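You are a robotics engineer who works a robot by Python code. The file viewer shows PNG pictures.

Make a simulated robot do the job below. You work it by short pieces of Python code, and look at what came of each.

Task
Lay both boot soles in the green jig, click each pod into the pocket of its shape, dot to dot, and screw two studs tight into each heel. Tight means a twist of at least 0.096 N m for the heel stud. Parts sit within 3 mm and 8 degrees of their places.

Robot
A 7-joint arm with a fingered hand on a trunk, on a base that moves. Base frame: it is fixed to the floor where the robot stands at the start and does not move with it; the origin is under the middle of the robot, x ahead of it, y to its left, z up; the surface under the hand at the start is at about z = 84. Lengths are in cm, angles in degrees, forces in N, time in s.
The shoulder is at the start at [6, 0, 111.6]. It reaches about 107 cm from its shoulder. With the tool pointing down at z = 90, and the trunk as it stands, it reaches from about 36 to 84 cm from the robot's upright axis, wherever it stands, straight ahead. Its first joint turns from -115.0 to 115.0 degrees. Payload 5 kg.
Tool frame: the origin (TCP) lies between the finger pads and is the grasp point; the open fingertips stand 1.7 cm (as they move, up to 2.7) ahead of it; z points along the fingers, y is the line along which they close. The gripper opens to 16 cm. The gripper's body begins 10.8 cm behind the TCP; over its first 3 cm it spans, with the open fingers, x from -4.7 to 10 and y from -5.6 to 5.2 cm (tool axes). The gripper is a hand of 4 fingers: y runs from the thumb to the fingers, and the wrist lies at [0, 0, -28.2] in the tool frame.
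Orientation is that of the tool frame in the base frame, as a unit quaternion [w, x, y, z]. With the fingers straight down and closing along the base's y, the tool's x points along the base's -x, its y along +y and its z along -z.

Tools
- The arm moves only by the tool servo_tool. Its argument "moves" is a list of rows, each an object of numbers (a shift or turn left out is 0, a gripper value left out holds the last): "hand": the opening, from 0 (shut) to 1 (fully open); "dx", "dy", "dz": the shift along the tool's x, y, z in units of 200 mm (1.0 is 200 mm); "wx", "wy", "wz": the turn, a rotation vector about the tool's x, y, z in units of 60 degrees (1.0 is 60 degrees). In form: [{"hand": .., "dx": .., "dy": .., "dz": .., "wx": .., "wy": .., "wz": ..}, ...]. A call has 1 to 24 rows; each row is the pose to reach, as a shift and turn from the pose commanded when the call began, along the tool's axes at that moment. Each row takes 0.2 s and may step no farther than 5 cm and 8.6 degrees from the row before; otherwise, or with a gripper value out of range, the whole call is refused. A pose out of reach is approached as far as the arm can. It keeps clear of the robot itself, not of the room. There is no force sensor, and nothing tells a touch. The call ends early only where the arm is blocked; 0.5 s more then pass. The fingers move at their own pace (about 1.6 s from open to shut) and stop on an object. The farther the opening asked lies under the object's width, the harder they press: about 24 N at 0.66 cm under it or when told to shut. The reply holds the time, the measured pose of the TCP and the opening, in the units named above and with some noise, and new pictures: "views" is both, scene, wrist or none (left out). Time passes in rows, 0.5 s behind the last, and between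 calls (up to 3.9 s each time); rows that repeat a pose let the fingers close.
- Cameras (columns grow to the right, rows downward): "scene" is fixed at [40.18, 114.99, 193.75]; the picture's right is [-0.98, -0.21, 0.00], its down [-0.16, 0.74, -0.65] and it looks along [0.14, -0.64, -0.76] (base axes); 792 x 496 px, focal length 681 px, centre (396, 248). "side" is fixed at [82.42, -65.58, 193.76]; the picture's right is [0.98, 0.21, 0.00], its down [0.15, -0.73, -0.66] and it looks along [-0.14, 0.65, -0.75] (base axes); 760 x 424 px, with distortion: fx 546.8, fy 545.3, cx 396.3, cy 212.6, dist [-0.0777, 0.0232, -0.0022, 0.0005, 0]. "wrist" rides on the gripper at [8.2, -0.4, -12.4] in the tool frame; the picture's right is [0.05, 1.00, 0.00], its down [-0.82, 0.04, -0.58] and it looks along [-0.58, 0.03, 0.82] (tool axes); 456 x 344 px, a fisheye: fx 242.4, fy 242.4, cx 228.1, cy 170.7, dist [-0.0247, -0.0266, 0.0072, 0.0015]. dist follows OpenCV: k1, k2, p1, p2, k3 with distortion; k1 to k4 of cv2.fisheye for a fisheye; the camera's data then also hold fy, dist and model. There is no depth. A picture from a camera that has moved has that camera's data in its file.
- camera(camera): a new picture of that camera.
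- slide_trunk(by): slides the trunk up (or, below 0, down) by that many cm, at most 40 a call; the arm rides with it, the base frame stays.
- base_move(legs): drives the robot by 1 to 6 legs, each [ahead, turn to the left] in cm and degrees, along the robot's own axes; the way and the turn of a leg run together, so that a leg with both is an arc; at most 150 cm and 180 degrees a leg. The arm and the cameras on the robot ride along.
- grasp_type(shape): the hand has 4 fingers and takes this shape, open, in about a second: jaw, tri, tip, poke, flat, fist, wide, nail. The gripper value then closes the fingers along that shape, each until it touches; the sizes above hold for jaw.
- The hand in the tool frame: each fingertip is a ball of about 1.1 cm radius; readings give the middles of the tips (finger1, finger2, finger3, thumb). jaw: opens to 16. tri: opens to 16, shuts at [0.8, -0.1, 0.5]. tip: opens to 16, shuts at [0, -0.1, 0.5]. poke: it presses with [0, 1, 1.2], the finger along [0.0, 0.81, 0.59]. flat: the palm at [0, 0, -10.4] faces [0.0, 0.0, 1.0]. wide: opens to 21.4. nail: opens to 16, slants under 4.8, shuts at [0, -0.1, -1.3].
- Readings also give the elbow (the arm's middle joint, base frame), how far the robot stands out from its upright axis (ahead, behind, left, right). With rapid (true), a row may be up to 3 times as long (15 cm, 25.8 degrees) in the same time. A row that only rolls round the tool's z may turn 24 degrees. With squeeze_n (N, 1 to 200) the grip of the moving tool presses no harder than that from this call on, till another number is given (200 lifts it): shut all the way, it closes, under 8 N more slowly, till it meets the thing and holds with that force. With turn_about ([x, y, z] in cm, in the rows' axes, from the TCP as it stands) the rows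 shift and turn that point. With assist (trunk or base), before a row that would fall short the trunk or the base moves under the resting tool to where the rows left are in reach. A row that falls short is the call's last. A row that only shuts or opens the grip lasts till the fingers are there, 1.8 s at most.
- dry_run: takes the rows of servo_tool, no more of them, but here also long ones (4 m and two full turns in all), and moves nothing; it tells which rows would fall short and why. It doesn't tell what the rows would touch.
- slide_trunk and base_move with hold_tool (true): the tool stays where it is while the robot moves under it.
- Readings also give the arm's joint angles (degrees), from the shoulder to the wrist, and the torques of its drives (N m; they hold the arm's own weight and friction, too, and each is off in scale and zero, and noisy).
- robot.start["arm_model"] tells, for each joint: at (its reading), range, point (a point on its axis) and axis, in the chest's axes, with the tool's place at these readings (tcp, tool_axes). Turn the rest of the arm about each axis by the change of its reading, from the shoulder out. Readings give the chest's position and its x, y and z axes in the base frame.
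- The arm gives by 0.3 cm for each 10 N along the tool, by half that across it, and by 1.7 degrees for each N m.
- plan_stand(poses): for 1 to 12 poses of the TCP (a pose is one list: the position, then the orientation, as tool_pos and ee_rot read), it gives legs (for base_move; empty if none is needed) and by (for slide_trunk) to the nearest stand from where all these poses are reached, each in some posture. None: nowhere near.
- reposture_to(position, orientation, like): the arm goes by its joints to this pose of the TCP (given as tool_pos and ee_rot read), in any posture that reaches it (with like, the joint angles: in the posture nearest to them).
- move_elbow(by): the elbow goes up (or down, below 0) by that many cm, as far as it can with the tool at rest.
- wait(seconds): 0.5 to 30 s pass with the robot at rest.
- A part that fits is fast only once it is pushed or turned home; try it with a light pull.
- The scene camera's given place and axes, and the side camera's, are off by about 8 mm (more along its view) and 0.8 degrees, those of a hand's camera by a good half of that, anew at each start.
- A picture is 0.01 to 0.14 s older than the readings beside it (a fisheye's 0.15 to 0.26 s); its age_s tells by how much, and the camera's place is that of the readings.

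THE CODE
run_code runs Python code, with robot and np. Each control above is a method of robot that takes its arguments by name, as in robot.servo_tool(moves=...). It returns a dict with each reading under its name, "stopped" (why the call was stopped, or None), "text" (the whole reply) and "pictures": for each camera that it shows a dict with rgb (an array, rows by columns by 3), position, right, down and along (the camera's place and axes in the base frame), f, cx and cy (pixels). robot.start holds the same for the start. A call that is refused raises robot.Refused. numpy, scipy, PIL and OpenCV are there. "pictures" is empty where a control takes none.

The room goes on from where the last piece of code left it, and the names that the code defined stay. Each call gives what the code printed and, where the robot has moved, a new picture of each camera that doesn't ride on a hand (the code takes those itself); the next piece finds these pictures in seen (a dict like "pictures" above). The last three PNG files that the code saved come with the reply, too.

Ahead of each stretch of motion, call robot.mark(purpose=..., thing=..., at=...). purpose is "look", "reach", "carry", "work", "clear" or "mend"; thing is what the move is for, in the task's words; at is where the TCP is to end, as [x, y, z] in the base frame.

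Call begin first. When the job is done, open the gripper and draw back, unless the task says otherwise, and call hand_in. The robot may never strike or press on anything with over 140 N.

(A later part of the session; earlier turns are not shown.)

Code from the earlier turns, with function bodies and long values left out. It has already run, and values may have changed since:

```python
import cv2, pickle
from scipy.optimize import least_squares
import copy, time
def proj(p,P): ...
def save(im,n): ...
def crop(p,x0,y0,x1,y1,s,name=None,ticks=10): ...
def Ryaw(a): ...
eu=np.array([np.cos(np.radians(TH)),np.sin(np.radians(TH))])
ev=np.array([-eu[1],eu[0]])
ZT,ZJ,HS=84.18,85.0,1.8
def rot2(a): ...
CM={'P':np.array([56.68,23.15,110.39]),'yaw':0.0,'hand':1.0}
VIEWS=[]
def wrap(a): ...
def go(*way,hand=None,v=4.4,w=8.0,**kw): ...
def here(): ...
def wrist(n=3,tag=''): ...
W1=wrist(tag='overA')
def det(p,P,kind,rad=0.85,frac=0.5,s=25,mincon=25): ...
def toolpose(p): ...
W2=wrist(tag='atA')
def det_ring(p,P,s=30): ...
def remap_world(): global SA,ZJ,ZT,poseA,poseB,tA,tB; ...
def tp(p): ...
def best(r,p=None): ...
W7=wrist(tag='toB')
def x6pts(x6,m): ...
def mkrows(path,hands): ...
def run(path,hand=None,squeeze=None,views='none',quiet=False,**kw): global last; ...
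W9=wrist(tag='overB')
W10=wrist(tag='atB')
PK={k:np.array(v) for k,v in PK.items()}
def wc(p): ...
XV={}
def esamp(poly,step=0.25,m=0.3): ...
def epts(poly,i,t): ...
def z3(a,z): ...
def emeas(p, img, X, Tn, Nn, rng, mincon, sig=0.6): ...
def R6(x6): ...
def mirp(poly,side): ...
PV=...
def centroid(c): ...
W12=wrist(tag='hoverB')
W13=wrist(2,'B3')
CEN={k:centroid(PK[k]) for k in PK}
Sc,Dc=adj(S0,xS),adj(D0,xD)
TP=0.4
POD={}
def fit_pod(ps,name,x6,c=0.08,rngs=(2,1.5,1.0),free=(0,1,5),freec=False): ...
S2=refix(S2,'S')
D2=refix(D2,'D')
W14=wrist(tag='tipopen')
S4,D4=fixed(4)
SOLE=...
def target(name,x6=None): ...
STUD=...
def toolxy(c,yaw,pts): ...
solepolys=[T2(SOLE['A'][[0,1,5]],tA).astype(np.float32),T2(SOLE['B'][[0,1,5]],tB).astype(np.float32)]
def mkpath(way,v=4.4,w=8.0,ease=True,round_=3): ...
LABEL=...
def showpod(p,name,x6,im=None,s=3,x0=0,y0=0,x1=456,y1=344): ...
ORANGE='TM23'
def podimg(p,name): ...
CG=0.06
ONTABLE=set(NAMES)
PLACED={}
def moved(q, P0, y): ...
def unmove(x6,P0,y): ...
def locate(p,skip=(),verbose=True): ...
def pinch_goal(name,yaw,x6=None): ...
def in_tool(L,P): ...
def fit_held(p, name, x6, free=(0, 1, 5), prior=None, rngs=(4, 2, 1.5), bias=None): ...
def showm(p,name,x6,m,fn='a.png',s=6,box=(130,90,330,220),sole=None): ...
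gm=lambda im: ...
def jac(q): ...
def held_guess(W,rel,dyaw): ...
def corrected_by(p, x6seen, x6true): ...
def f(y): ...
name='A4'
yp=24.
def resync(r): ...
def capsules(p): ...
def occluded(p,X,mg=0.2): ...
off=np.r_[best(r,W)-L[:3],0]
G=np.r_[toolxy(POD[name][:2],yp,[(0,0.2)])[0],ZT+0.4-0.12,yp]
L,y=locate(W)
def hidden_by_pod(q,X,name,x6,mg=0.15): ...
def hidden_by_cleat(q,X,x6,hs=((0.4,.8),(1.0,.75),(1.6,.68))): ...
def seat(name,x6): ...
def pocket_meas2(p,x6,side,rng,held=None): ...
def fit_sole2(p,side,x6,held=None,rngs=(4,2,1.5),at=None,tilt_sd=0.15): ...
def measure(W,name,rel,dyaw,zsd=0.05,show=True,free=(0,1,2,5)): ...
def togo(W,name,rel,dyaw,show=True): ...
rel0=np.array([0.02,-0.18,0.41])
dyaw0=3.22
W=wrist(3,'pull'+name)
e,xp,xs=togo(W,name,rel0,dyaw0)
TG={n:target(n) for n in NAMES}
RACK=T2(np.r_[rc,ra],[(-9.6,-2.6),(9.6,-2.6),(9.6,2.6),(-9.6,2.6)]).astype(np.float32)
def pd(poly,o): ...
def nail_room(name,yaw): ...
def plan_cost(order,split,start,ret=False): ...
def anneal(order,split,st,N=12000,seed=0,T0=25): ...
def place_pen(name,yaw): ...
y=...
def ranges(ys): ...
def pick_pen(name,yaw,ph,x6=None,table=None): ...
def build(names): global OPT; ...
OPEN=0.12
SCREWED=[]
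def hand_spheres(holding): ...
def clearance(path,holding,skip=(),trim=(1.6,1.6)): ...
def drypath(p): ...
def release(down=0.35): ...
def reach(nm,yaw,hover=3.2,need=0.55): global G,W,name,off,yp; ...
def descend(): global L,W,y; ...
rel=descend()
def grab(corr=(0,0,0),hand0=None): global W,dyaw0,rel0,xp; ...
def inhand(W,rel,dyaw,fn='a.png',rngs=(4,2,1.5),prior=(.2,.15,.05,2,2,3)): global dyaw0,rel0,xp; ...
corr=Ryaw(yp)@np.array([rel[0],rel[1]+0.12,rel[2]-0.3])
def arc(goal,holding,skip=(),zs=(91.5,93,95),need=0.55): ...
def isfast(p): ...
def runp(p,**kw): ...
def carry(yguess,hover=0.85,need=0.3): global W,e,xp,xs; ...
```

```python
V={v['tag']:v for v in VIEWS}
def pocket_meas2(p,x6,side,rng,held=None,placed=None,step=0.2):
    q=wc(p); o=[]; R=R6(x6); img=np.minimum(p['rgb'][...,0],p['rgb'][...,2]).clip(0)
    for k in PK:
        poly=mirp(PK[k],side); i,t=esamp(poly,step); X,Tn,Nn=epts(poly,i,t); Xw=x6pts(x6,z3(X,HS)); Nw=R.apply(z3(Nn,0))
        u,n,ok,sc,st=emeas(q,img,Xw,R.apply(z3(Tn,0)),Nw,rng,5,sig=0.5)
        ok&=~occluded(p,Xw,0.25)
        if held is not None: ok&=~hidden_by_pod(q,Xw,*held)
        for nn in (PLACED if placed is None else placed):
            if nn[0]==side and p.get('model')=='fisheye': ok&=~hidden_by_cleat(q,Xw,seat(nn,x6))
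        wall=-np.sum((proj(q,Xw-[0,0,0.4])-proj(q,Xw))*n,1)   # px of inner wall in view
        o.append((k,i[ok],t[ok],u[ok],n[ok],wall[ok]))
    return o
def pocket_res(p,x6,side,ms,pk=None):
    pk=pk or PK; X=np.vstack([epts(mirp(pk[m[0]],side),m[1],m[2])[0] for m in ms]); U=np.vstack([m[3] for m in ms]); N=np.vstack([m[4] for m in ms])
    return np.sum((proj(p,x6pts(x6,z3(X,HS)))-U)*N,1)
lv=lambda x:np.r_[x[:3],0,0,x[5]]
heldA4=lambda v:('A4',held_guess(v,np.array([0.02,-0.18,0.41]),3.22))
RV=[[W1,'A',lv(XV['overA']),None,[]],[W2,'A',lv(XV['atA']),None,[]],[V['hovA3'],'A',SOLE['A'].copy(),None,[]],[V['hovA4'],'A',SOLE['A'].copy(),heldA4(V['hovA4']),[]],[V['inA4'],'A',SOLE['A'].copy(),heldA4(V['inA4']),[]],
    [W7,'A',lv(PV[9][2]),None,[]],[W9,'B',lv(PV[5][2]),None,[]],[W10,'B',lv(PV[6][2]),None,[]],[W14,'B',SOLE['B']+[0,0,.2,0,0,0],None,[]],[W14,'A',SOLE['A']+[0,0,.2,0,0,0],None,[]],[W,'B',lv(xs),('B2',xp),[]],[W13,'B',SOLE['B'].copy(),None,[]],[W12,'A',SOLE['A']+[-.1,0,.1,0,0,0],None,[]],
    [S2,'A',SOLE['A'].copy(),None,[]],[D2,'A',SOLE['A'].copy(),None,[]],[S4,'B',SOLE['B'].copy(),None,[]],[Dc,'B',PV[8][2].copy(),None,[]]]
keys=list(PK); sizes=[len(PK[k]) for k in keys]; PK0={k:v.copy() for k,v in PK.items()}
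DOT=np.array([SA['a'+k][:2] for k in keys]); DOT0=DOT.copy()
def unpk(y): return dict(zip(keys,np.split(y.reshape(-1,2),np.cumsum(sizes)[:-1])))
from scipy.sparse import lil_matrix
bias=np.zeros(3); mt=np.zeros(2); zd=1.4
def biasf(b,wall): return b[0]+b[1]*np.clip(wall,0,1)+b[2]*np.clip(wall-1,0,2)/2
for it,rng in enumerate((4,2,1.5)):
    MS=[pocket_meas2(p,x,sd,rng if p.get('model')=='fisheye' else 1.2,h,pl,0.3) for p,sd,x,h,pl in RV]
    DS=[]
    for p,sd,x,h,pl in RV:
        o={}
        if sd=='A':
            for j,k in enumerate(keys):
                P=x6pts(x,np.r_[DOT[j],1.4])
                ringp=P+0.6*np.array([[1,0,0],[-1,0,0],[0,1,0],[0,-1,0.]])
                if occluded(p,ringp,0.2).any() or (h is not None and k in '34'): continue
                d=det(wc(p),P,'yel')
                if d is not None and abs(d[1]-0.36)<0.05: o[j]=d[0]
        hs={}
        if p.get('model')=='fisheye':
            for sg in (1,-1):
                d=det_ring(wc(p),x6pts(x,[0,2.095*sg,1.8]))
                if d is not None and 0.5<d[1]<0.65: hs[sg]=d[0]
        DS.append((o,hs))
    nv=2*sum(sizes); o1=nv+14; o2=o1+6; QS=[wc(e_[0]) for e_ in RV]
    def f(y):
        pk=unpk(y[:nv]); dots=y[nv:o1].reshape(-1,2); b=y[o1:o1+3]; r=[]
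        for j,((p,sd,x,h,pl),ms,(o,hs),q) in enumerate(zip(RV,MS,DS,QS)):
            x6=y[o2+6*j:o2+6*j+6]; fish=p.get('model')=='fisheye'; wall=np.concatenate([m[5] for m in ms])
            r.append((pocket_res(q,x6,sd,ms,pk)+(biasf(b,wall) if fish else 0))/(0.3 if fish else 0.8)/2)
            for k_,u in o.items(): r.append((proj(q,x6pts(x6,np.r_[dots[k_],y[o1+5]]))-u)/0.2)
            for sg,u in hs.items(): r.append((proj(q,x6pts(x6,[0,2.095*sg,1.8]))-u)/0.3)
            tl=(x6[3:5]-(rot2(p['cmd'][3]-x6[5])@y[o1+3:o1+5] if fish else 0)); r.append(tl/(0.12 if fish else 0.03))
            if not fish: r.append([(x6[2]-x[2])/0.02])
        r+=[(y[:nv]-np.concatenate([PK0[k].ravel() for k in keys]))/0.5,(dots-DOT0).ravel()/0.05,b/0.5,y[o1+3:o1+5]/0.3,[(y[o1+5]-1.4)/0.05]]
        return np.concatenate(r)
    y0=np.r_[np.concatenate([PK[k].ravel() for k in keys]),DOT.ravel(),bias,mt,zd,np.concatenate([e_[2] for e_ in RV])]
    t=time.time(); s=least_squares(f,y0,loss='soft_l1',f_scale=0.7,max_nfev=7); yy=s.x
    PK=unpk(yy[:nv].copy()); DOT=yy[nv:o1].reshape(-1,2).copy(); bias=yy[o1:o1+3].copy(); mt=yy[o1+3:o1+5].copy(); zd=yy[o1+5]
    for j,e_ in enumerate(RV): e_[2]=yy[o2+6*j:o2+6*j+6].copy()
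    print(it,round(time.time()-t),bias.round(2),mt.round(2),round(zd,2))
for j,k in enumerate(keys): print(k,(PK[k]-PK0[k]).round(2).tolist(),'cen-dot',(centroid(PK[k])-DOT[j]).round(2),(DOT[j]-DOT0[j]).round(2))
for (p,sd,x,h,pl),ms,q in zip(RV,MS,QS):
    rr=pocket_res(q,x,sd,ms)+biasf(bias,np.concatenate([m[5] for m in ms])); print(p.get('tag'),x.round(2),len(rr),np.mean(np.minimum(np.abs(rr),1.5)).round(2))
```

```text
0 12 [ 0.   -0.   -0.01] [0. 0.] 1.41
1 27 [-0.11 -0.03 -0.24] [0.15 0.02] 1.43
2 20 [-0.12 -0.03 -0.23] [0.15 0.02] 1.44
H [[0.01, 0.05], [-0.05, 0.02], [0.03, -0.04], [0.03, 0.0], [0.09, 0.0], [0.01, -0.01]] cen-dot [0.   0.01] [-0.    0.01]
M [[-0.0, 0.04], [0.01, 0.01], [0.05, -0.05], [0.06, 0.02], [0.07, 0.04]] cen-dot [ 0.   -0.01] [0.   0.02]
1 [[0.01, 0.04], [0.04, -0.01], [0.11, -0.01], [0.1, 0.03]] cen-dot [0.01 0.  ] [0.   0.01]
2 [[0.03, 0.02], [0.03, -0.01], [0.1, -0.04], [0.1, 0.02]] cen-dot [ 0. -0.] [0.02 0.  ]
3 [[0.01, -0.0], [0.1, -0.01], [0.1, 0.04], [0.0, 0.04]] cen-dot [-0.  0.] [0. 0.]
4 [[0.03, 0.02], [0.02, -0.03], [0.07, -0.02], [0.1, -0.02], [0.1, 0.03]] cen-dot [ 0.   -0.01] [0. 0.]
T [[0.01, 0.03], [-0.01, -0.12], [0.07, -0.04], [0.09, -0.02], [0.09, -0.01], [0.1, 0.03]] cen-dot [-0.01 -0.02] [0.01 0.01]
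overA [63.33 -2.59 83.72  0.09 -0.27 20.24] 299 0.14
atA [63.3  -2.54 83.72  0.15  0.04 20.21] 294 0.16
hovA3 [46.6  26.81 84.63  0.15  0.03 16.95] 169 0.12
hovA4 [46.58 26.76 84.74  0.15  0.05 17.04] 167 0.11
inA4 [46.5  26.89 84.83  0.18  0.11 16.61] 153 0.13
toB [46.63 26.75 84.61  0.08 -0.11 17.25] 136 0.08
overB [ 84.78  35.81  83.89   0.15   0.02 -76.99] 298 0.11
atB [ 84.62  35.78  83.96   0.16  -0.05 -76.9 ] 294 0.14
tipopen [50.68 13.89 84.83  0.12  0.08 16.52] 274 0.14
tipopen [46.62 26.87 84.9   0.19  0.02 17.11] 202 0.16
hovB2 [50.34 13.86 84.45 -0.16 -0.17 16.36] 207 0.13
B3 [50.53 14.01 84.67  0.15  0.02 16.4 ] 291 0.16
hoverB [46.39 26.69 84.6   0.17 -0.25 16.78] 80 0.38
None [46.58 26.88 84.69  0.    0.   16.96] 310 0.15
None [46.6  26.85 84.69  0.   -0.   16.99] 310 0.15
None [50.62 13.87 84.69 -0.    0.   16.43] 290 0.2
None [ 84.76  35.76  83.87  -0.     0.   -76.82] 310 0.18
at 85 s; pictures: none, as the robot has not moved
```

```python
np.set_printoptions(suppress=True,linewidth=160,precision=2)
print('PK',{k:np.round(v,2).tolist() for k,v in PK.items()})
print('DOT',DOT); print('CEN',CEN); print('TG',TG); print('CG',CG,'HS',HS,'bias',bias,'mt',mt)
print('POD',POD); print('ONTABLE',ONTABLE); print('CM',CM); print(list(V.keys())); print(name,rel0,dyaw0)
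print(last['text'])
```

```text
PK {'H': [[-2.44, 3.43], [-4.0, 2.84], [-5.2, 1.61], [-5.69, 0.16], [-5.37, -1.25], [-2.88, -1.24]], 'M': [[2.12, 3.45], [3.34, -2.71], [5.38, -2.61], [6.49, 2.58], [6.26, 3.57]], '1': [[7.51, 3.72], [8.58, -0.29], [12.34, -0.31], [12.9, 4.32]], '2': [[7.75, -0.62], [8.21, -3.06], [11.88, -4.43], [12.31, -0.65]], '3': [[12.78, 0.52], [15.74, 0.52], [15.39, 4.07], [13.23, 4.33]], '4': [[12.74, 0.18], [12.21, -4.51], [14.64, -4.53], [16.2, -4.19], [15.77, 0.18]], 'T': [[16.0, 1.22], [16.52, -4.12], [17.86, -3.24], [18.78, -2.06], [19.22, -0.63], [19.03, 1.2]]}
DOT [[-3.95  0.76]
 [ 4.36  0.81]
 [10.36  1.99]
 [10.2  -2.16]
 [14.27  2.26]
 [14.21 -2.24]
 [17.54 -0.93]]
CEN {'H': array([-3.98,  0.75]), 'M': array([4.33, 0.79]), '1': array([10.31,  1.98]), '2': array([10.13, -2.15]), '3': array([14.21,  2.24]), '4': array([14.15, -2.25]), 'T': array([17.49, -0.92])}
TG {'AT': array([63.63, 31.11, 86.09, 16.92]), 'AM': array([50.53, 28.91, 86.09, 16.92]), 'A1': array([55.91, 31.79, 86.09, 16.92]), 'AH': array([42.6 , 26.45, 86.09, 16.92]), 'A2': array([56.94, 27.79, 86.09, 16.92]), 'A3': array([59.56, 33.18, 86.09, 16.92]), 'A4': array([60.81, 28.87, 86.09, 16.92]), 'B2': array([59.77, 18.8 , 86.09, 16.54]), 'BM': array([55.05, 14.32, 86.09, 16.54]), 'B1': array([61.12, 14.88, 86.09, 16.54]), 'B3': array([64.94, 15.74, 86.09, 16.54]), 'B4': array([63.6 , 20.03, 86.09, 16.54]), 'BT': array([67.18, 19.71, 86.09, 16.54]), 'BH': array([47.07, 12.  , 86.09, 16.54])}
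CG 0.06 HS 1.8 bias [-0.12 -0.03 -0.23] mt [0.15 0.02]
POD {'AT': array([  40.92,   57.69,   83.87,    0.  ,    0.  , -123.58]), 'AM': array([  42.31,   46.95,   83.87,    0.  ,    0.  , -117.83]), 'A1': array([ 56.98,  48.51,  83.87,   0.  ,   0.  , 147.88]), 'AH': array([69.37, 58.  , 83.87,  0.  ,  0.  ,  2.94]), 'A2': array([ 76.38,  69.75,  83.87,   0.  ,   0.  , -56.61]), 'A3': array([97.41,  2.84, 83.87,  0.  ,  0.  , 42.74]), 'A4': array([ 78.99, -10.93,  83.87,   0.  ,   0.  ,  25.91]), 'B2': array([ 49.48,  56.25,  83.87,   0.  ,   0.  , -57.1 ]), 'BM': array([  56.7 ,   63.19,   83.87,    0.  ,    0.  , -132.26]), 'B1': array([ 77.7 ,  62.26,  83.87,   0.  ,   0.  , 103.97]), 'B3': array([ 94.42,  -5.63,  83.87,   0.  ,   0.  , -14.79]), 'B4': array([  79.15,   53.04,   83.87,    0.  ,    0.  , -112.31]), 'BT': array([ 69.98, -12.18,  83.87,   0.  ,   0.  , 113.18]), 'BH': array([50.76, -5.72, 83.87,  0.  ,  0.  , 76.61])}
ONTABLE {'AH', 'B3', 'AM', 'BT', 'BM', 'B4', 'A3', 'A2', 'BH', 'A1', 'AT', 'B1'}
CM {'P': array([59.7 , 18.64, 87.37]), 'yaw': -178.45444909669163, 'hand': 0.0, 'R': None}
['start', 'overA', 'atA', 'gripA', 'hoverA', 'hoverA2', 'A2', 'A3', 'toB', 'afterdrive', 'overB', 'atB', 'gripB', 'hoverB', 'B3', 'tipopen', 'overA3', 'atA3', 'gripA3', 'grip2A3', 'grip3A3', 'grip4', 'reopenA3', 'grip5A3', 'liftA3', 'at2A3', 'grip6A3', 'hovA3', 'overnail', 'overnail2', 'atnail', 'gripnail', 'liftnail', 'liftnail2', 'hovA4', 'rimA4', 'inA4', 'pressA4', 'pullA4', 'overB2', 'atB2', 'gripB2', 'liftB2', 'hovB2']
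B2 [ 0.14 -0.14  0.45] -164.92301462927935
time: 85.2
tool_pos: [59.69, 18.63, 87.44]
ee_rot: [0.002, 1.0, 0.016, 0.0]
grip_width: 0.89
shape: nail
fingertips: [[3.02, 11.13, -0.38], [0.07, 1.31, -1.29], [-3.01, 11.02, -0.19], [-0.07, -1.72, -1.51]]
joint angles: [6.1, 17.1, -29.2, 135.7, 7.3, 35.0, 67.1]
joint torques: [1.13, -17.16, -1.66, -6.79, 0.26, -0.09, 0.08]
elbow: [36.93, 22.42, 147.5]
joints allow a turn about the tool's z of: [210.0, -300.0]
trunk travel left (down, up): [-72.5, 26.5]
robot x, y, heading: [18.41, 13.14, 36.1]
stands out: [46.2, 30.2, 34.5, 34.5]
chest position: [18.37, 13.43, 111.72]
chest axes: [[0.8073, 0.5901, 0.0001], [-0.5901, 0.8073, 0.0], [0.0, 0.0, 1.0]]
at 85 s; pictures: none, as the robot has not moved
```

```python
CEN={k:centroid(PK[k]) for k in PK}; print(CEN)
TG={n:target(n) for n in TG}
BIAS=np.array(bias).copy()
def fit_sole2(p,side,x6,held=None,rngs=(4,2,1.5),at=None,tilt_sd=0.15):
    q=wc(p); x6=np.array(x6,float); x00=x6.copy(); b=0.
    c=np.r_[8.,0,HS] if at is None else np.r_[mirp(CEN[at],side),HS]; c0=x6pts(x00,c)
    for rng in rngs:
        ms=pocket_meas2(p,x6,side,rng,held); N=sum(len(m[1]) for m in ms); bw=biasf(BIAS,np.concatenate([m[5] for m in ms]))
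        def f(y): return np.r_[(pocket_res(q,y[:6],side,ms)+bw+y[6])/0.3/np.sqrt(max(1,N/40)),(x6pts(y[:6],c)-c0)/0.3,(y[3:6]-x00[3:6])/[tilt_sd,tilt_sd,1.],y[6]/0.15]
        s=least_squares(f,np.r_[x6,b],loss='soft_l1',f_scale=0.5); x6=s.x[:6]; b=s.x[6]
    rr=pocket_res(q,x6,side,ms)+bw+b
    return x6,dict(n=N,res=round(float(np.mean(np.minimum(np.abs(rr),1.5))),2),b=round(float(b),2))
# check the pod inset on close views of dark and orange pods
print(ORANGE,TP)
for tag,nm in (('overnail2','A4'),('atnail','A4'),('overB2','B2'),('atB2','B2'),('overA3','A3')):
    p=V[tag]
    for c_ in (0.06,):
        print(tag,fit_pod([p],nm,POD[nm],c=c_,rngs=(6,3,1.5,1.2),free=(0,1,5),freec=True), POD[nm].round(2))
```

```text
{'H': array([-3.95,  0.77]), 'M': array([4.36, 0.8 ]), '1': array([10.37,  1.99]), '2': array([10.2 , -2.16]), '3': array([14.27,  2.26]), '4': array([14.21, -2.25]), 'T': array([17.54, -0.95])}
TM23 0.4
overnail2 (array([ 78.99, -10.97,  83.87,   0.  ,   0.  ,  26.12]), np.float64(0.095), np.float64(0.15), 112) [ 78.99 -10.93  83.87   0.     0.    25.91]
atnail (array([ 79.11, -10.78,  83.87,   0.  ,   0.  ,  26.12]), np.float64(0.098), np.float64(0.14), 63) [ 78.99 -10.93  83.87   0.     0.    25.91]
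overB2 (array([ 49.36,  56.45,  83.87,   0.  ,   0.  , -57.4 ]), np.float64(0.066), np.float64(0.12), 101) [ 49.48  56.25  83.87   0.     0.   -57.1 ]
atB2 (array([ 49.25,  56.42,  83.87,   0.  ,   0.  , -57.49]), np.float64(0.087), np.float64(0.1), 60) [ 49.48  56.25  83.87   0.     0.   -57.1 ]
overA3 (array([97.6 ,  3.23, 83.87,  0.  ,  0.  , 33.09]), np.float64(0.061), np.float64(0.27), 81) [97.41  2.84 83.87  0.    0.   42.74]
at 85 s; pictures: none, as the robot has not moved
```

```python
CG=0.088
yaw_save=CM['yaw']
W=V['liftB2']
inhand(W,np.array([0.05,-0.16,0.48]),-165.0,fn='b.png')
relL,dyL=rel0.copy(),dyaw0
W=V['hovB2']
inhand(W,relL,dyL,fn='c.png',rngs=(1.8,1.3),prior=(.06,.06,.04,2,2,0.7))
relH,dyH=rel0.copy(),dyaw0
rel0,dyaw0=relL,dyL
e,xp,xs=togo(W,name,rel0,dyaw0)
print(xs.round(2),SOLE['B'])
```

```text
free fit [ 0.05 -0.16  0.49] [ 1.8 -1.1 -0.7] 0.08 [0.04, 0.07, 0.13, 2.54, 1.09, 1.11]
  in hand [ 0.05 -0.14  0.49] -164.87 {'n': 47, 'edges': [5, 2, 26, 14], 'res': 0.14, 'b': 0.26, 'sd': [0.02, 0.03, 0.05, 0.55]} grip 0.89
  free fit [ 0.1  -0.17  0.53] [ 3.9 -0.2 -1.2] 0.24 [0.09, 0.04, 0.14, 3.35, 1.09, 1.39]
  in hand [ 0.12 -0.13  0.5 ] -164.81 {'n': 48, 'edges': [4, 3, 26, 15], 'res': 0.3, 'b': 0.41, 'sd': [0.03, 0.02, 0.04, 0.48]} grip 0.89
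sole {'n': 313, 'res': 0.12, 'b': 0.03} TO GO [-0.03  0.01 -1.   -0.6 ] (tool x,y [-0.03 -0.01] ) track [-0.06  0.01  0.06] J2,J4 -17.16 -6.79
[50.33 13.86 84.45 -0.06 -0.18 16.36] [50.67 13.85 84.69  0.    0.   16.54]
at 85 s; pictures: b.png, c.png, a.png
```

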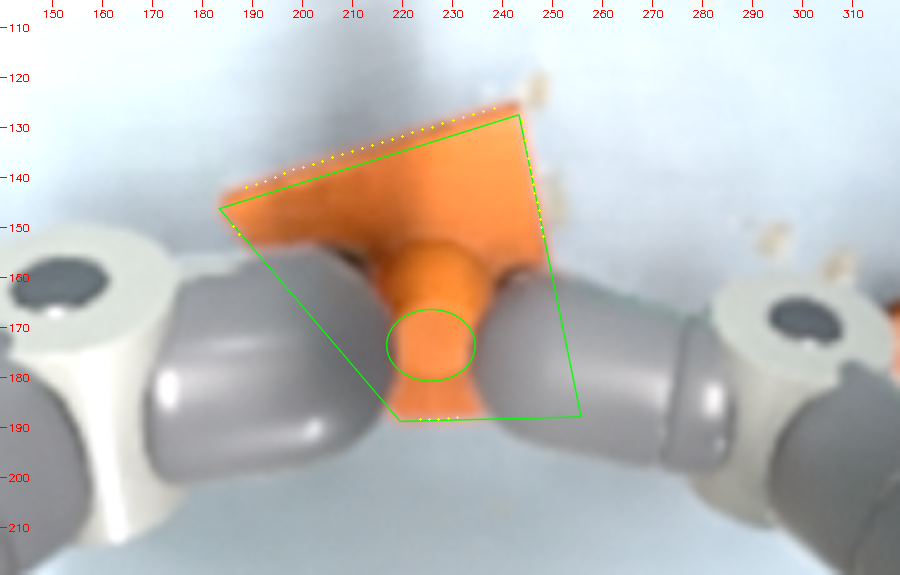

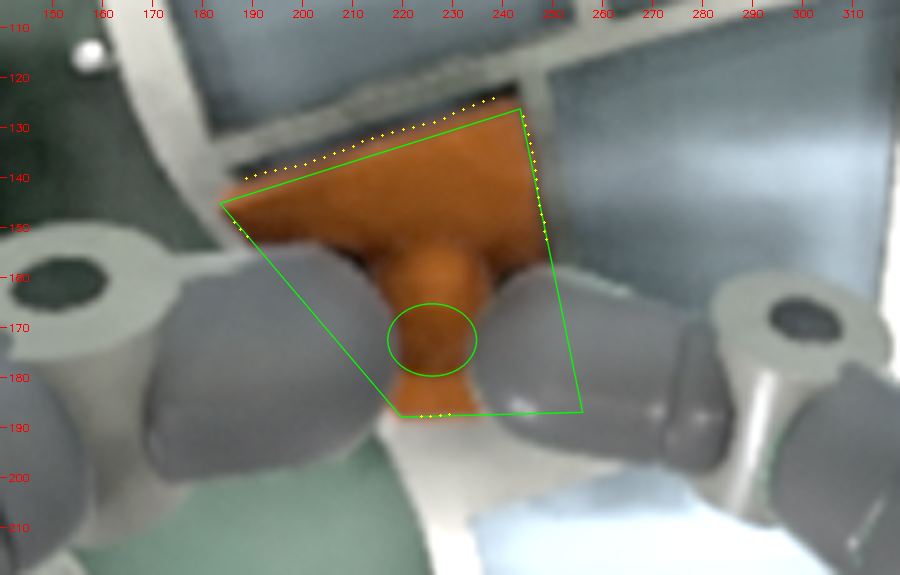

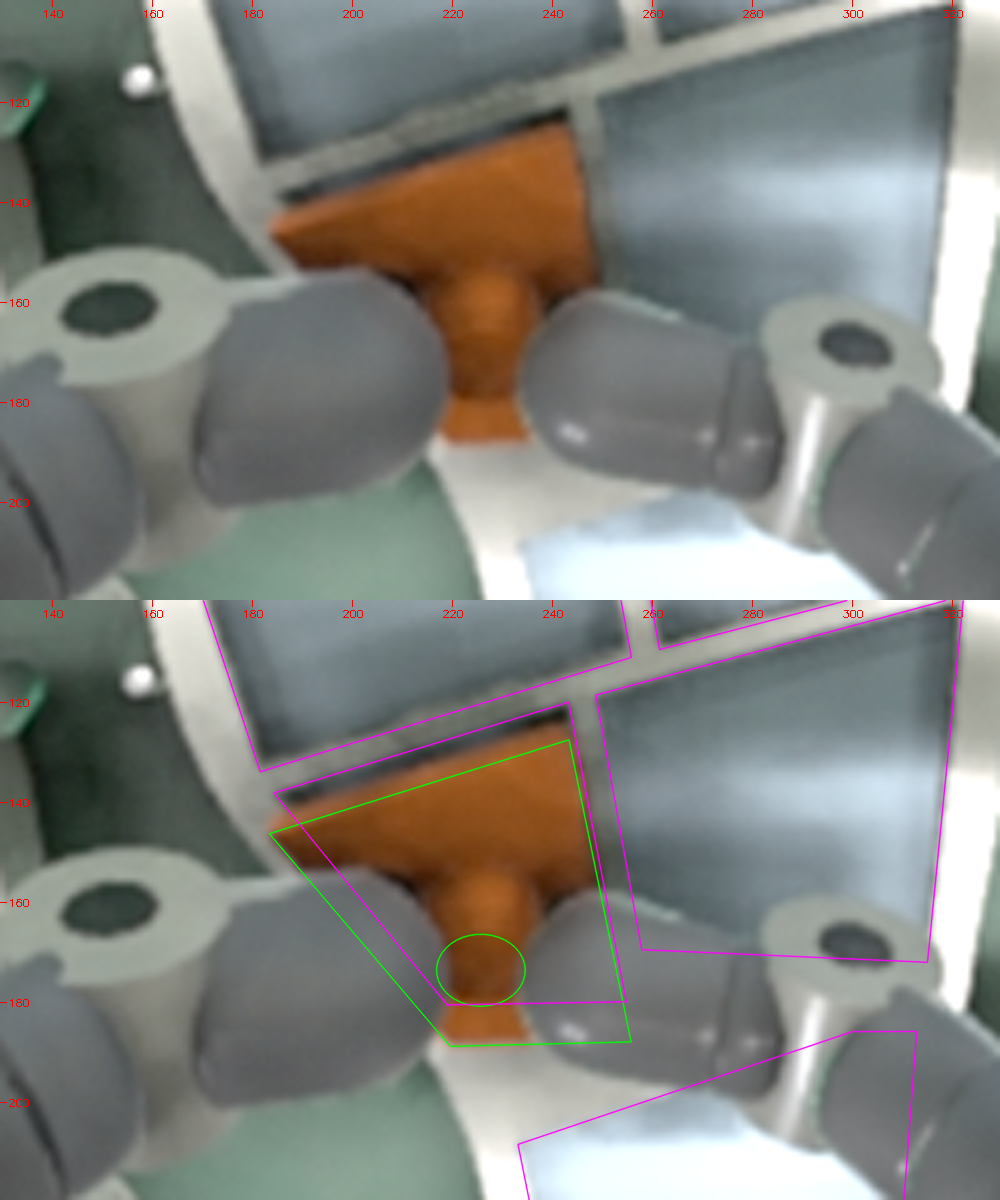

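```python
def torim(e,gap=0.55):
    global W,e_,xp,xs
    robot.mark(purpose='carry',thing=LABEL[name],at=list(CM['P']+e[:3]))
    t=here()+np.r_[e[:2],e[2]+gap,e[3]]; r=run([here()+(t-here())*[1,1,.6,1],t])
    W=wrist(3,'rim'+name); return togo(W,name,rel0,dyaw0)
e,xp,xs=torim(e)
```

```text
t 86.0 cmd [59.67 18.65 86.92] -179.1 meas-cmd [0.19 0.06 0.08] -0.03 tilt [ 0.   -0.23] grip 0.88 J [6.3, 17.8, -29.0, 135.6, 8.3, 34.4, 67.4] 
sole {'n': 313, 'res': 0.13, 'b': 0.04} TO GO [ 0.03  0.03 -0.53  0.41] (tool x,y [ 0.03 -0.03] ) track [0.15 0.08 0.14] J2,J4 -17.84 -6.98
at 86 s; pictures: scene, side, a.png
```

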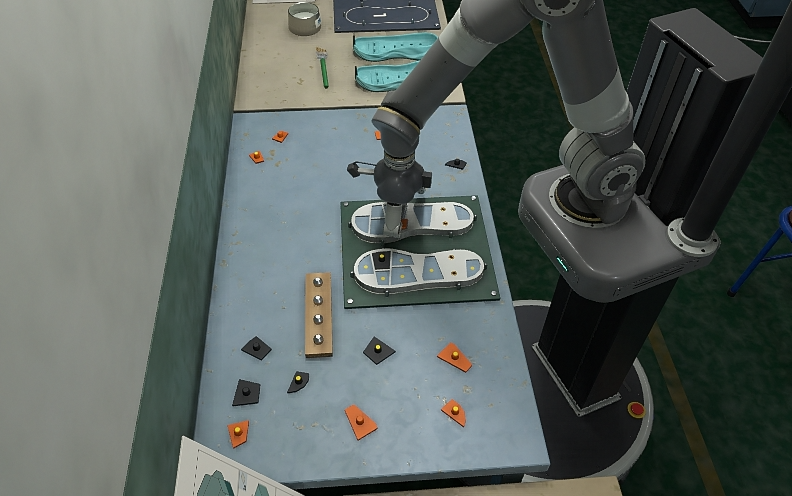

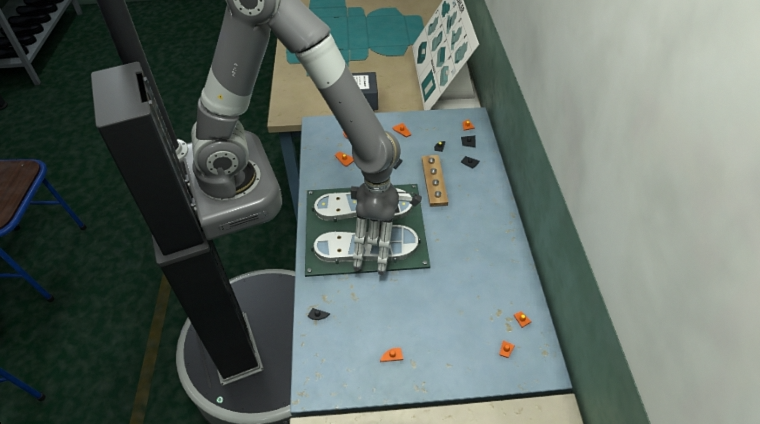

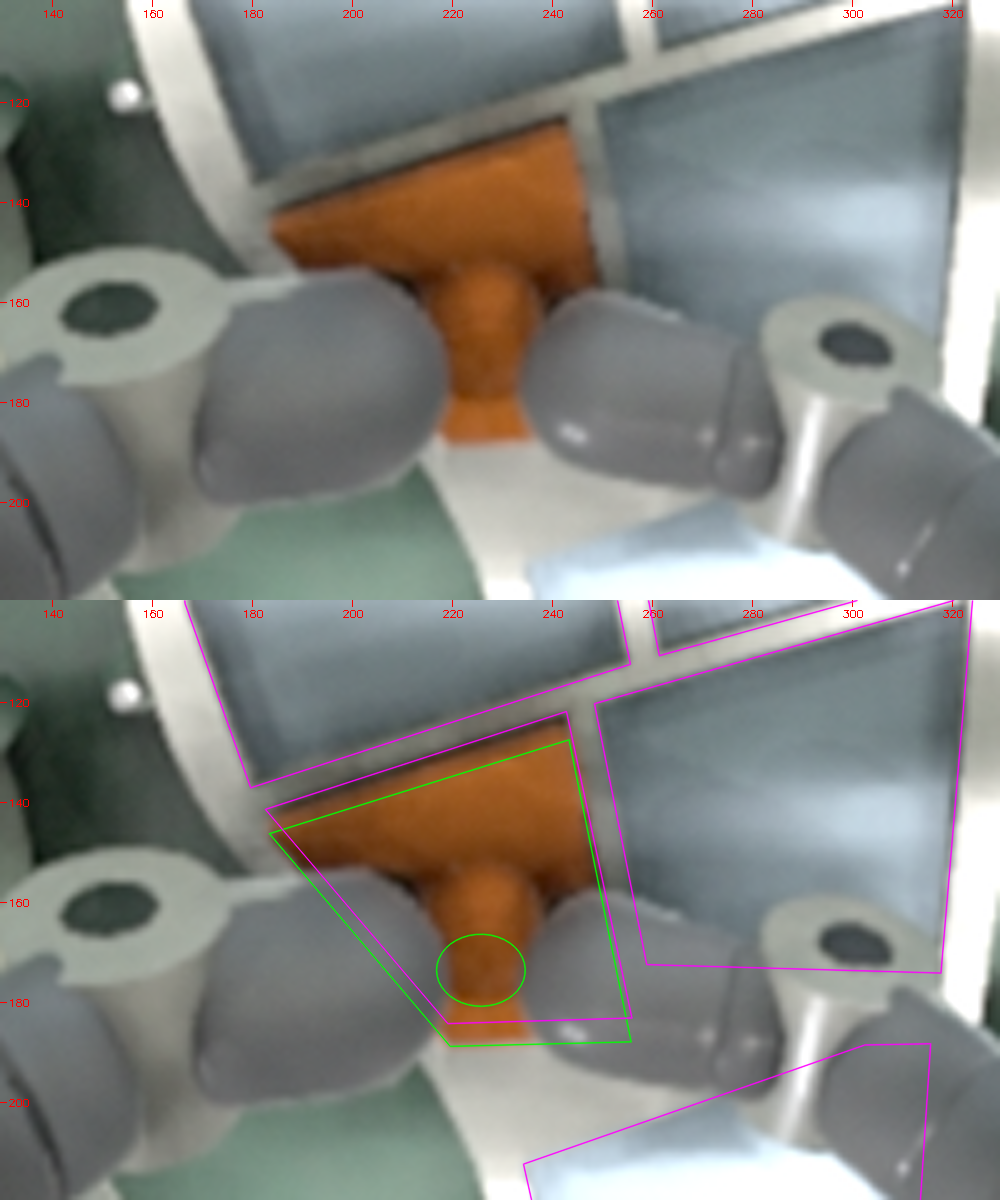

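```python
def toin(e,extra=0.1):
    global W,ZN
    robot.mark(purpose='work',thing=LABEL[name],at=list(CM['P']+e[:3]))
    h=here(); t=h+np.r_[e[:2],e[2]-extra,e[3]*0.7]; ZN=h[2]+e[2]; r=run([h+(t-h)*[1,1,.3,1],h+(t-h)*[1,1,.7,1],t])
    W=wrist(3,'in'+name); return togo(W,name,rel0,dyaw0)
e,xp,xs=toin(e)
```

```text
t 86.8 cmd [59.7  18.68 86.29] -178.8 meas-cmd [0.1  0.04 0.31] -0.32 tilt [ 0.12 -0.23] grip 0.94 J [6.8, 18.4, -28.5, 135.8, 9.3, 33.5, 66.9] 
sole {'n': 315, 'res': 0.12, 'b': 0.03} TO GO [ 0.04  0.04 -0.1   0.35] (tool x,y [ 0.04 -0.04] ) track [ 0.04 -0.03  0.3 ] J2,J4 -14.4 -5.03
at 87 s; pictures: scene, side, a.png
```

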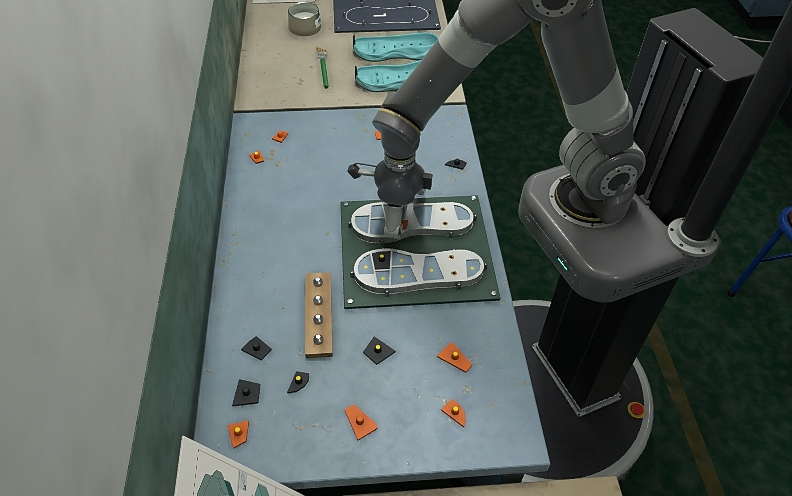

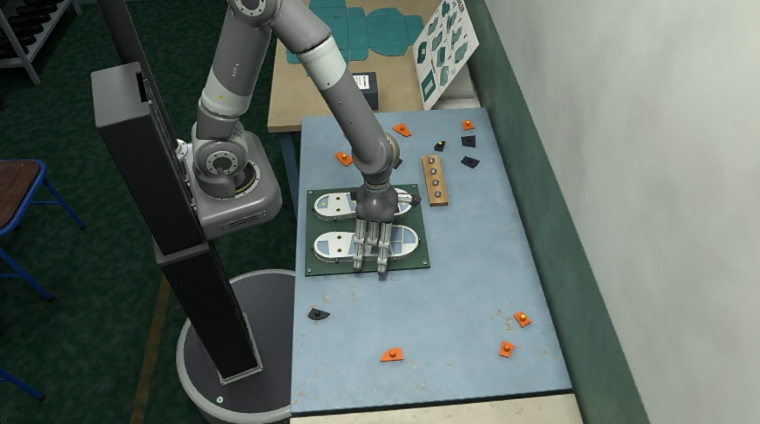

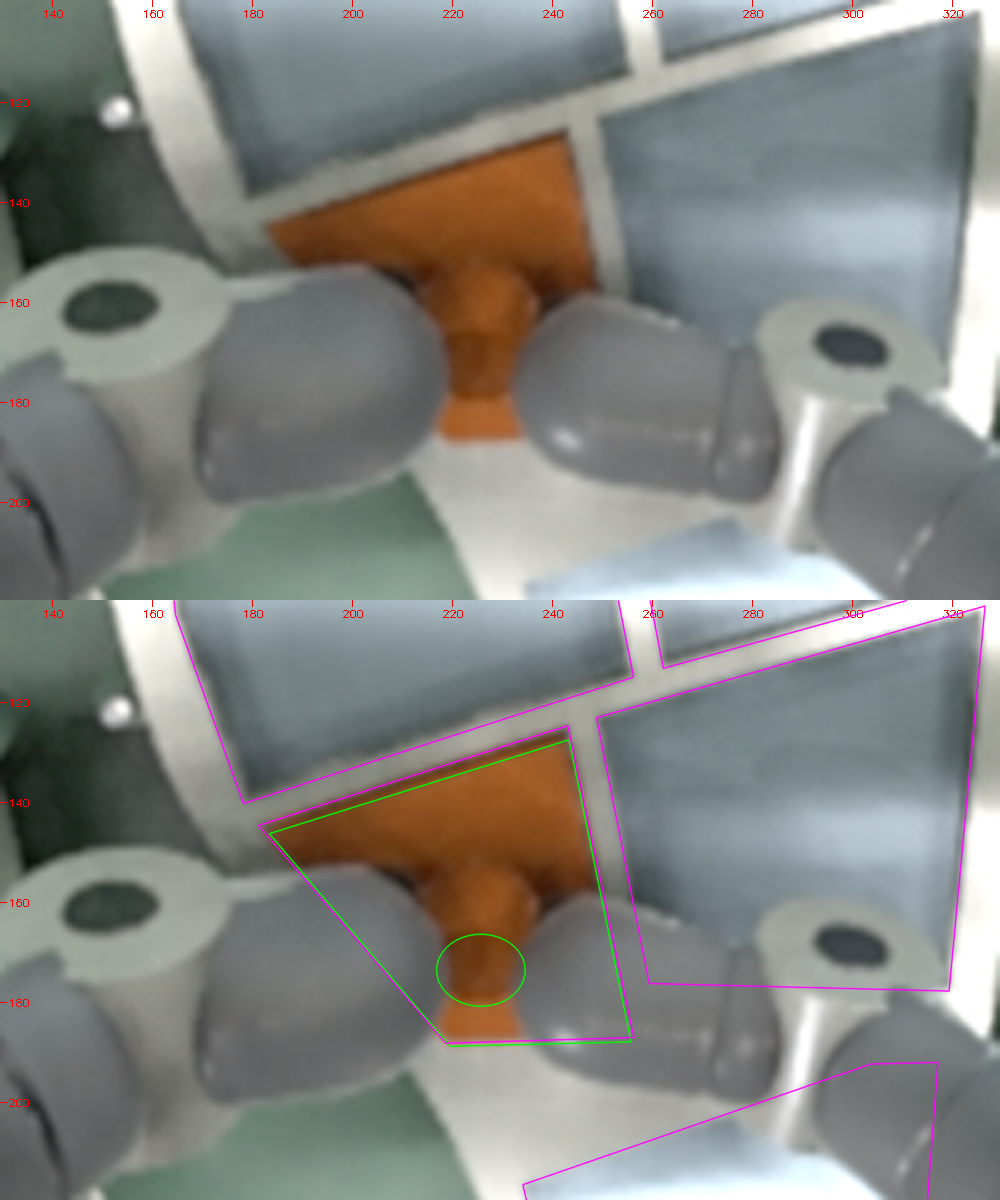

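```python
def press(d=0.55):
    global W
    robot.mark(purpose='work',thing=LABEL[name],at=list(CM['P']))
    h=here(); t=h.copy(); t[2]=ZN-d; r=run([(h+t)/2,t]); W=wrist(2,'press'+name); return togo(W,name,rel0,dyaw0,show=False)
def pull(d=0.5):
    global W
    h=here(); t=h.copy(); t[2]=ZN+d; r=run([h+(t-h)*.45,h+(t-h)*.8,t]); W=wrist(3,'pull'+name); o=togo(W,name,rel0,dyaw0); return o
ep,_,xs1=press(); e2,_,xs2=pull(); print('sole at pocket rose by',(seat(name,xs2)-seat(name,xs1))[:3].round(2))
```

```text
t 87.4 cmd [59.7  18.68 85.84] -178.8 meas-cmd [0.21 0.02 0.6 ] -0.32 tilt [0.34 0.  ] grip 1.06 J [7.1, 18.7, -28.2, 135.8, 9.9, 33.1, 66.6] 
sole {'n': 334, 'res': 0.13, 'b': 0.05} TO GO [0.04 0.02 0.07 0.41] (tool x,y [ 0.04 -0.02] ) track [0.08 0.03 0.56] J2,J4 -12.58 -3.56
t 88.4 cmd [59.7  18.68 86.89] -178.8 meas-cmd [-0.08 -0.11  0.17] -0.43 tilt [ 0.12 -0.23] grip 0.69 J [6.4, 17.7, -29.1, 135.9, 8.4, 34.1, 67.2] 
sole {'n': 317, 'res': 0.12, 'b': 0.02} TO GO [ 0.06  0.1  -0.32  0.67] (tool x,y [ 0.07 -0.1 ] ) track [-0.09 -0.14  0.09] J2,J4 -17.23 -7.02
sole at pocket rose by [-0.11 -0.11  0.16]
at 88 s; pictures: scene, side, a.png
```

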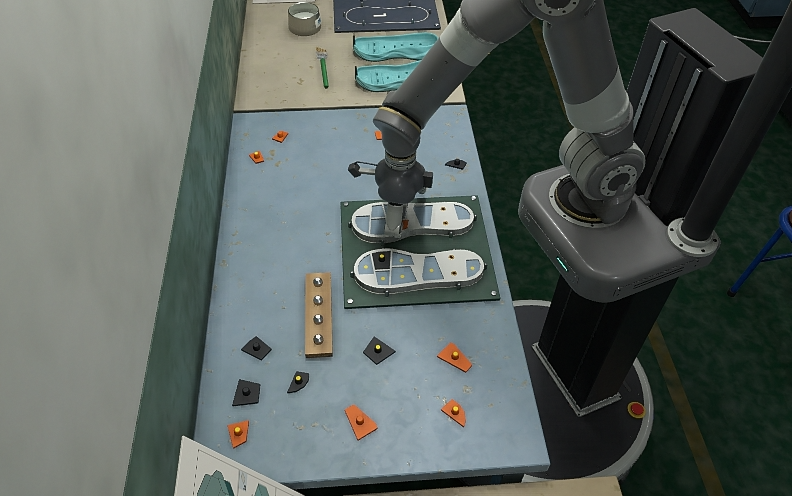

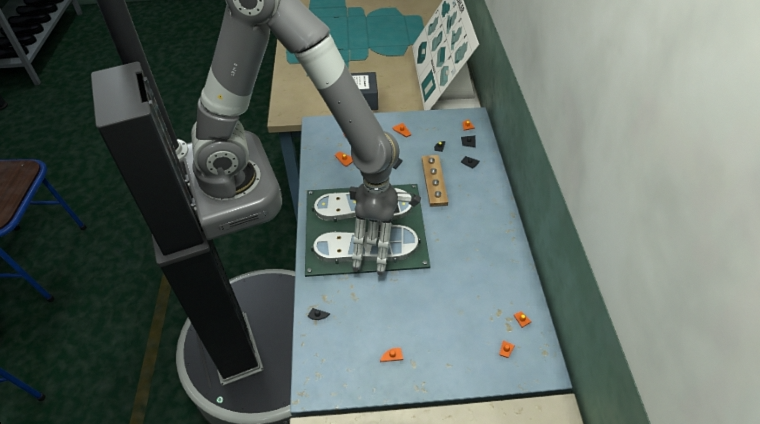

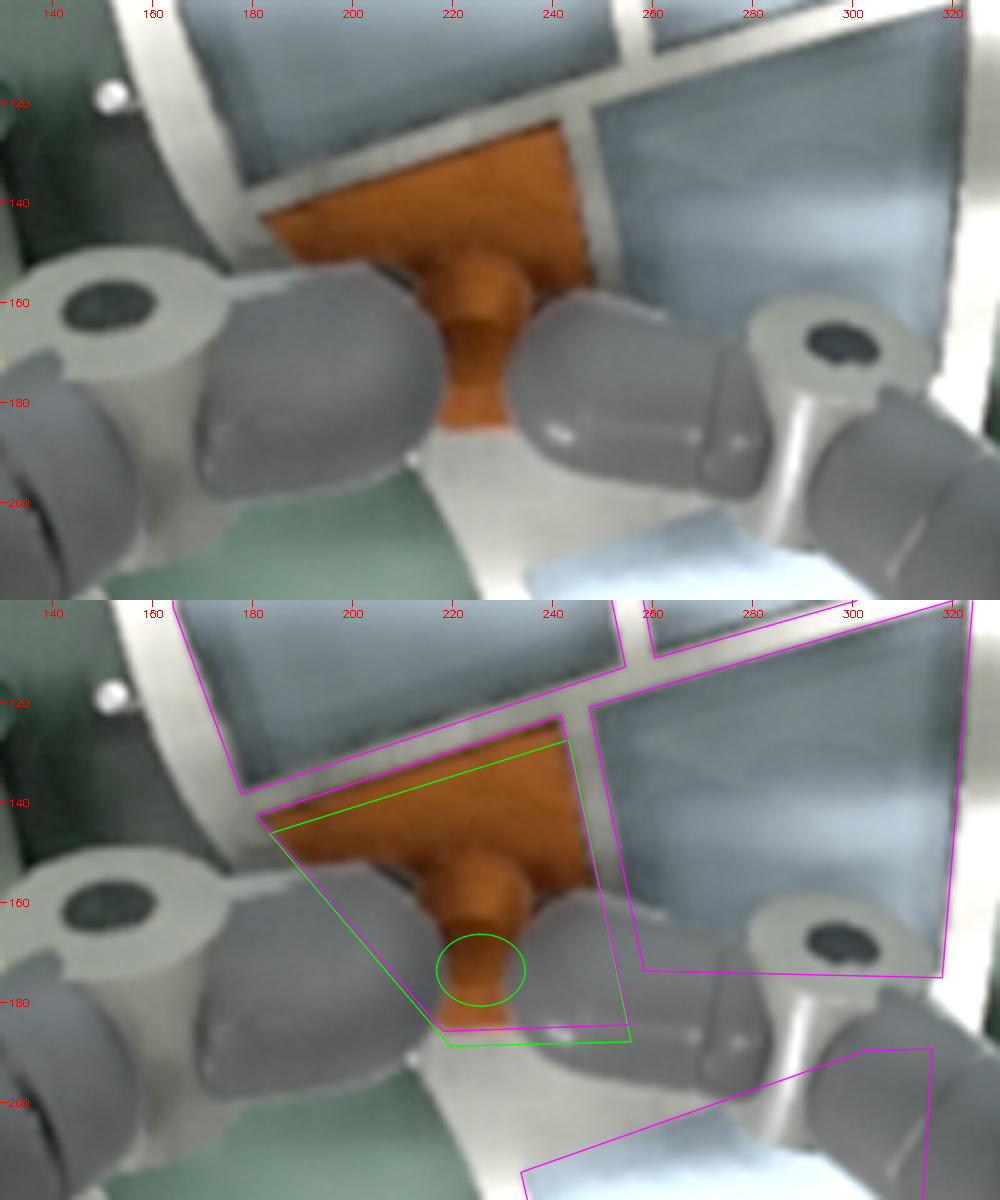

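```python
PLACED[name]=True
release(0.3); reach('B1',-6)
save(showpod(W,name,POD[name],im=crop(gm(W['rgb']),100,60,356,260,4),s=4,x0=100,y0=60),'a.png')
```

```text
path rows 22 clearance (0.49, 'wall', [77.4, 61.6, 90.3, -9.1])
Traceback (most recent call last):
  File "code87", line 3, in <module>
    release(0.3); reach('B1',-6)
                  ~~~~~^^^^^^^^^
  File "code73", line 47, in reach
    r=run(p,hand=OPEN); W=wrist(3,'over'+name); L,y=locate(W); off=np.r_[best(r,W)-L[:3],0]; print('off',off.round(2),'goal-L',(G-L).round(2))
  File "code27", line 30, in run
    r=robot.servo_tool(moves=mkrows(path[ch],hands[ch]),views=views,**k)
Refused: row 2 steps farther than a row can; nothing moved
at 90 s; pictures: scene, side
```

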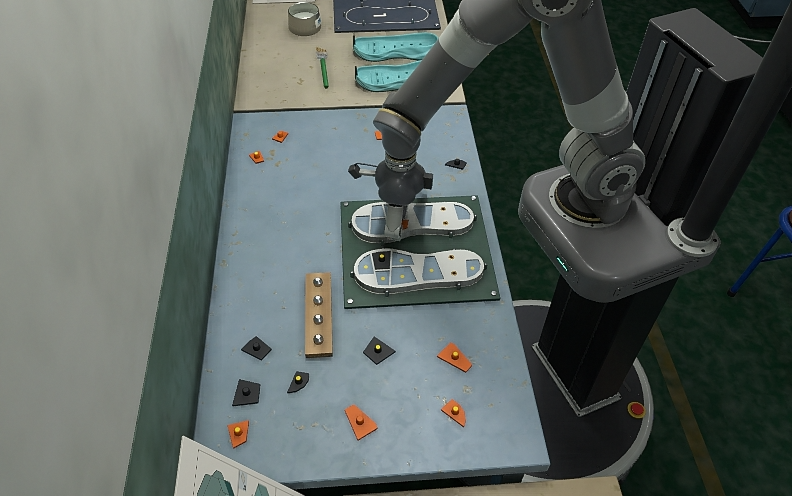

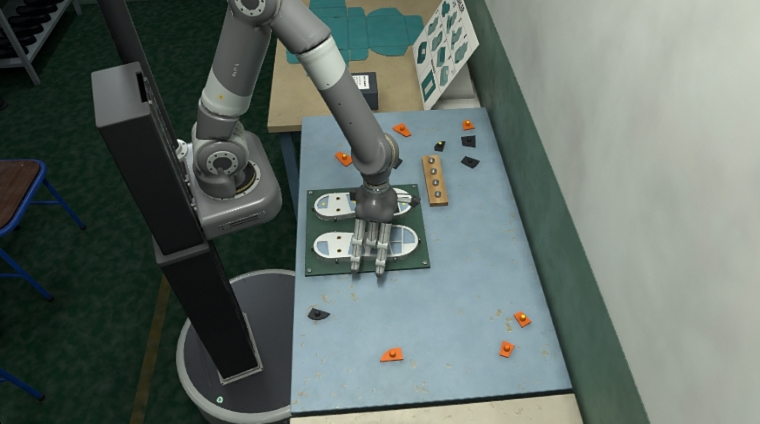

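```python
for y_ in range(-15,40,3):
    print(y_,pick_pen('B1',y_,0), wrap(y_+TG['B1'][3]-POD['B1'][5]).round(), place_pen('B1',y_+wrap(TG['B1'][3]-POD['B1'][5])))
print(name,CM)
```

```text
-15 None -102.0 (0, {'BM': np.float64(-0.02005429906181333), 'B3': np.float64(-0.047623115167125585)})
-12 None -99.0 (0, {'BM': np.float64(-0.232368708703806), 'B3': np.float64(-0.23059090893487566)})
-9 None -96.0 (0, {'BM': np.float64(-0.4255384267476119), 'B3': np.float64(-0.41256429429648334)})
-6 (np.float64(4.215475615355899), set()) -93.0 (0, {'BM': np.float64(-0.5918052452906823), 'B3': np.float64(-0.5948415233934252)})
-3 (np.float64(2.010179565177282), set()) -90.0 (150, {'BM': np.float64(-0.721218950134878), 'B3': np.float64(-0.7895904460780341)})
0 (0, set()) -87.0 (150, {'BM': np.float64(-0.8027211037729378), 'B3': np.float64(-0.9751560158179928)})
3 (0, set()) -84.0 (210, {'BM': np.float64(-0.8271899419209583), 'B3': np.float64(-1.1435597418119237)})
6 (0, set()) -81.0 (210, {'BM': np.float64(-0.7914741662576972), 'B3': np.float64(-1.2787593843089433)})
9 (0, set()) -78.0 (210, {'BM': np.float64(-0.7001048624593618), 'B3': np.float64(-1.3524063119915235)})
12 (0, set()) -75.0 (210, {'BM': np.float64(-0.562885157198971), 'B3': np.float64(-1.3370433678567428)})
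15 (0, set()) -72.0 (210, {'BM': np.float64(-0.390834562857332), 'B3': np.float64(-1.239386888174037)})
18 (0, set()) -69.0 (150, {'BM': np.float64(-0.19352193769342962), 'B3': np.float64(-1.0907435673776376)})
21 (0, set()) -66.0 (150, {'BM': np.float64(0.021716866528080248), 'B3': np.float64(-0.9154240173961168)})
24 (0, set()) -63.0 (150, {'BM': np.float64(0.24955637730622482), 'B3': np.float64(-0.7262027626607319)})
27 (0, set()) -60.0 (150, {'BM': np.float64(0.48619074841776766), 'B3': np.float64(-0.5335109469656716)})
30 (0, set()) -57.0 (150, {'B3': np.float64(-0.3527917057810177)})
33 (0, set()) -54.0 (150, {'B3': np.float64(-0.17039188482785916)})
36 (0, set()) -51.0 (210, {'B3': np.float64(0.0127319855042618)})
39 (0, set()) -48.0 (210, {'B3': np.float64(0.19594102371394628), 'B4': np.float64(0.5334218609591725)})
B1 {'P': array([59.7 , 18.68, 86.59]), 'yaw': -178.76474991903527, 'hand': 0.12, 'R': None}
at 90 s; pictures: none, as the robot has not moved
```

```python
def reach(nm,yaw,hover=3.2,need=0.55,prev=None):
    global name,yp,W,G,off
    prev=name if prev is None else prev; c=POD[nm][:2]
    G=np.r_[toolxy(c,yaw,[(0,0.12)])[0],ZT+0.33,yaw]
    p,cl=arc(G+[0,0,hover,0],False,skip=[prev,nm],need=need)
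    assert cl[0]>0.3 and drypath(p)
    name,yp=nm,yaw
    robot.mark(purpose='reach',thing=LABEL[name],at=list(G[:3]))
    r=runp(p,hand=OPEN); W=wrist(3,'over'+name); L,y=locate(W); off=np.r_[best(r,W)-L[:3],0]; print('off',off.round(2),'goal-L',(G-L).round(2))
    save(showpod(W,name,unmove(POD[name],toolpose(W)[0],y),im=crop(gm(W['rgb']),100,60,356,260,3),s=3,x0=100,y0=60),'b.png')
reach('B1',-6,prev='B2',need=0.45)
```

```text
path rows 22 clearance (0.49, 'wall', [77.4, 61.6, 90.3, -9.1])
t 94.9 cmd [77.71 62.38 87.4 ] -6.0 meas-cmd [ 0.11  0.1  -0.07] 0.04 tilt [ 0.11 -0.01] grip 1.92 J [1.6, 56.3, 10.3, 61.5, -30.5, 74.2, -60.0] 
locate [('AH', 86), ('B4', 55), ('A2', 98), ('B1', 109)] [ 0.08 -0.16  0.01  0.08 -0.07  0.15  0.41  0.16] sd [0.01 0.01 0.02]
off [-0.05  0.14 -0.11  0.  ] goal-L [-0.04  0.13 -3.27 -0.11]
at 95 s; pictures: scene, side, b.png
```

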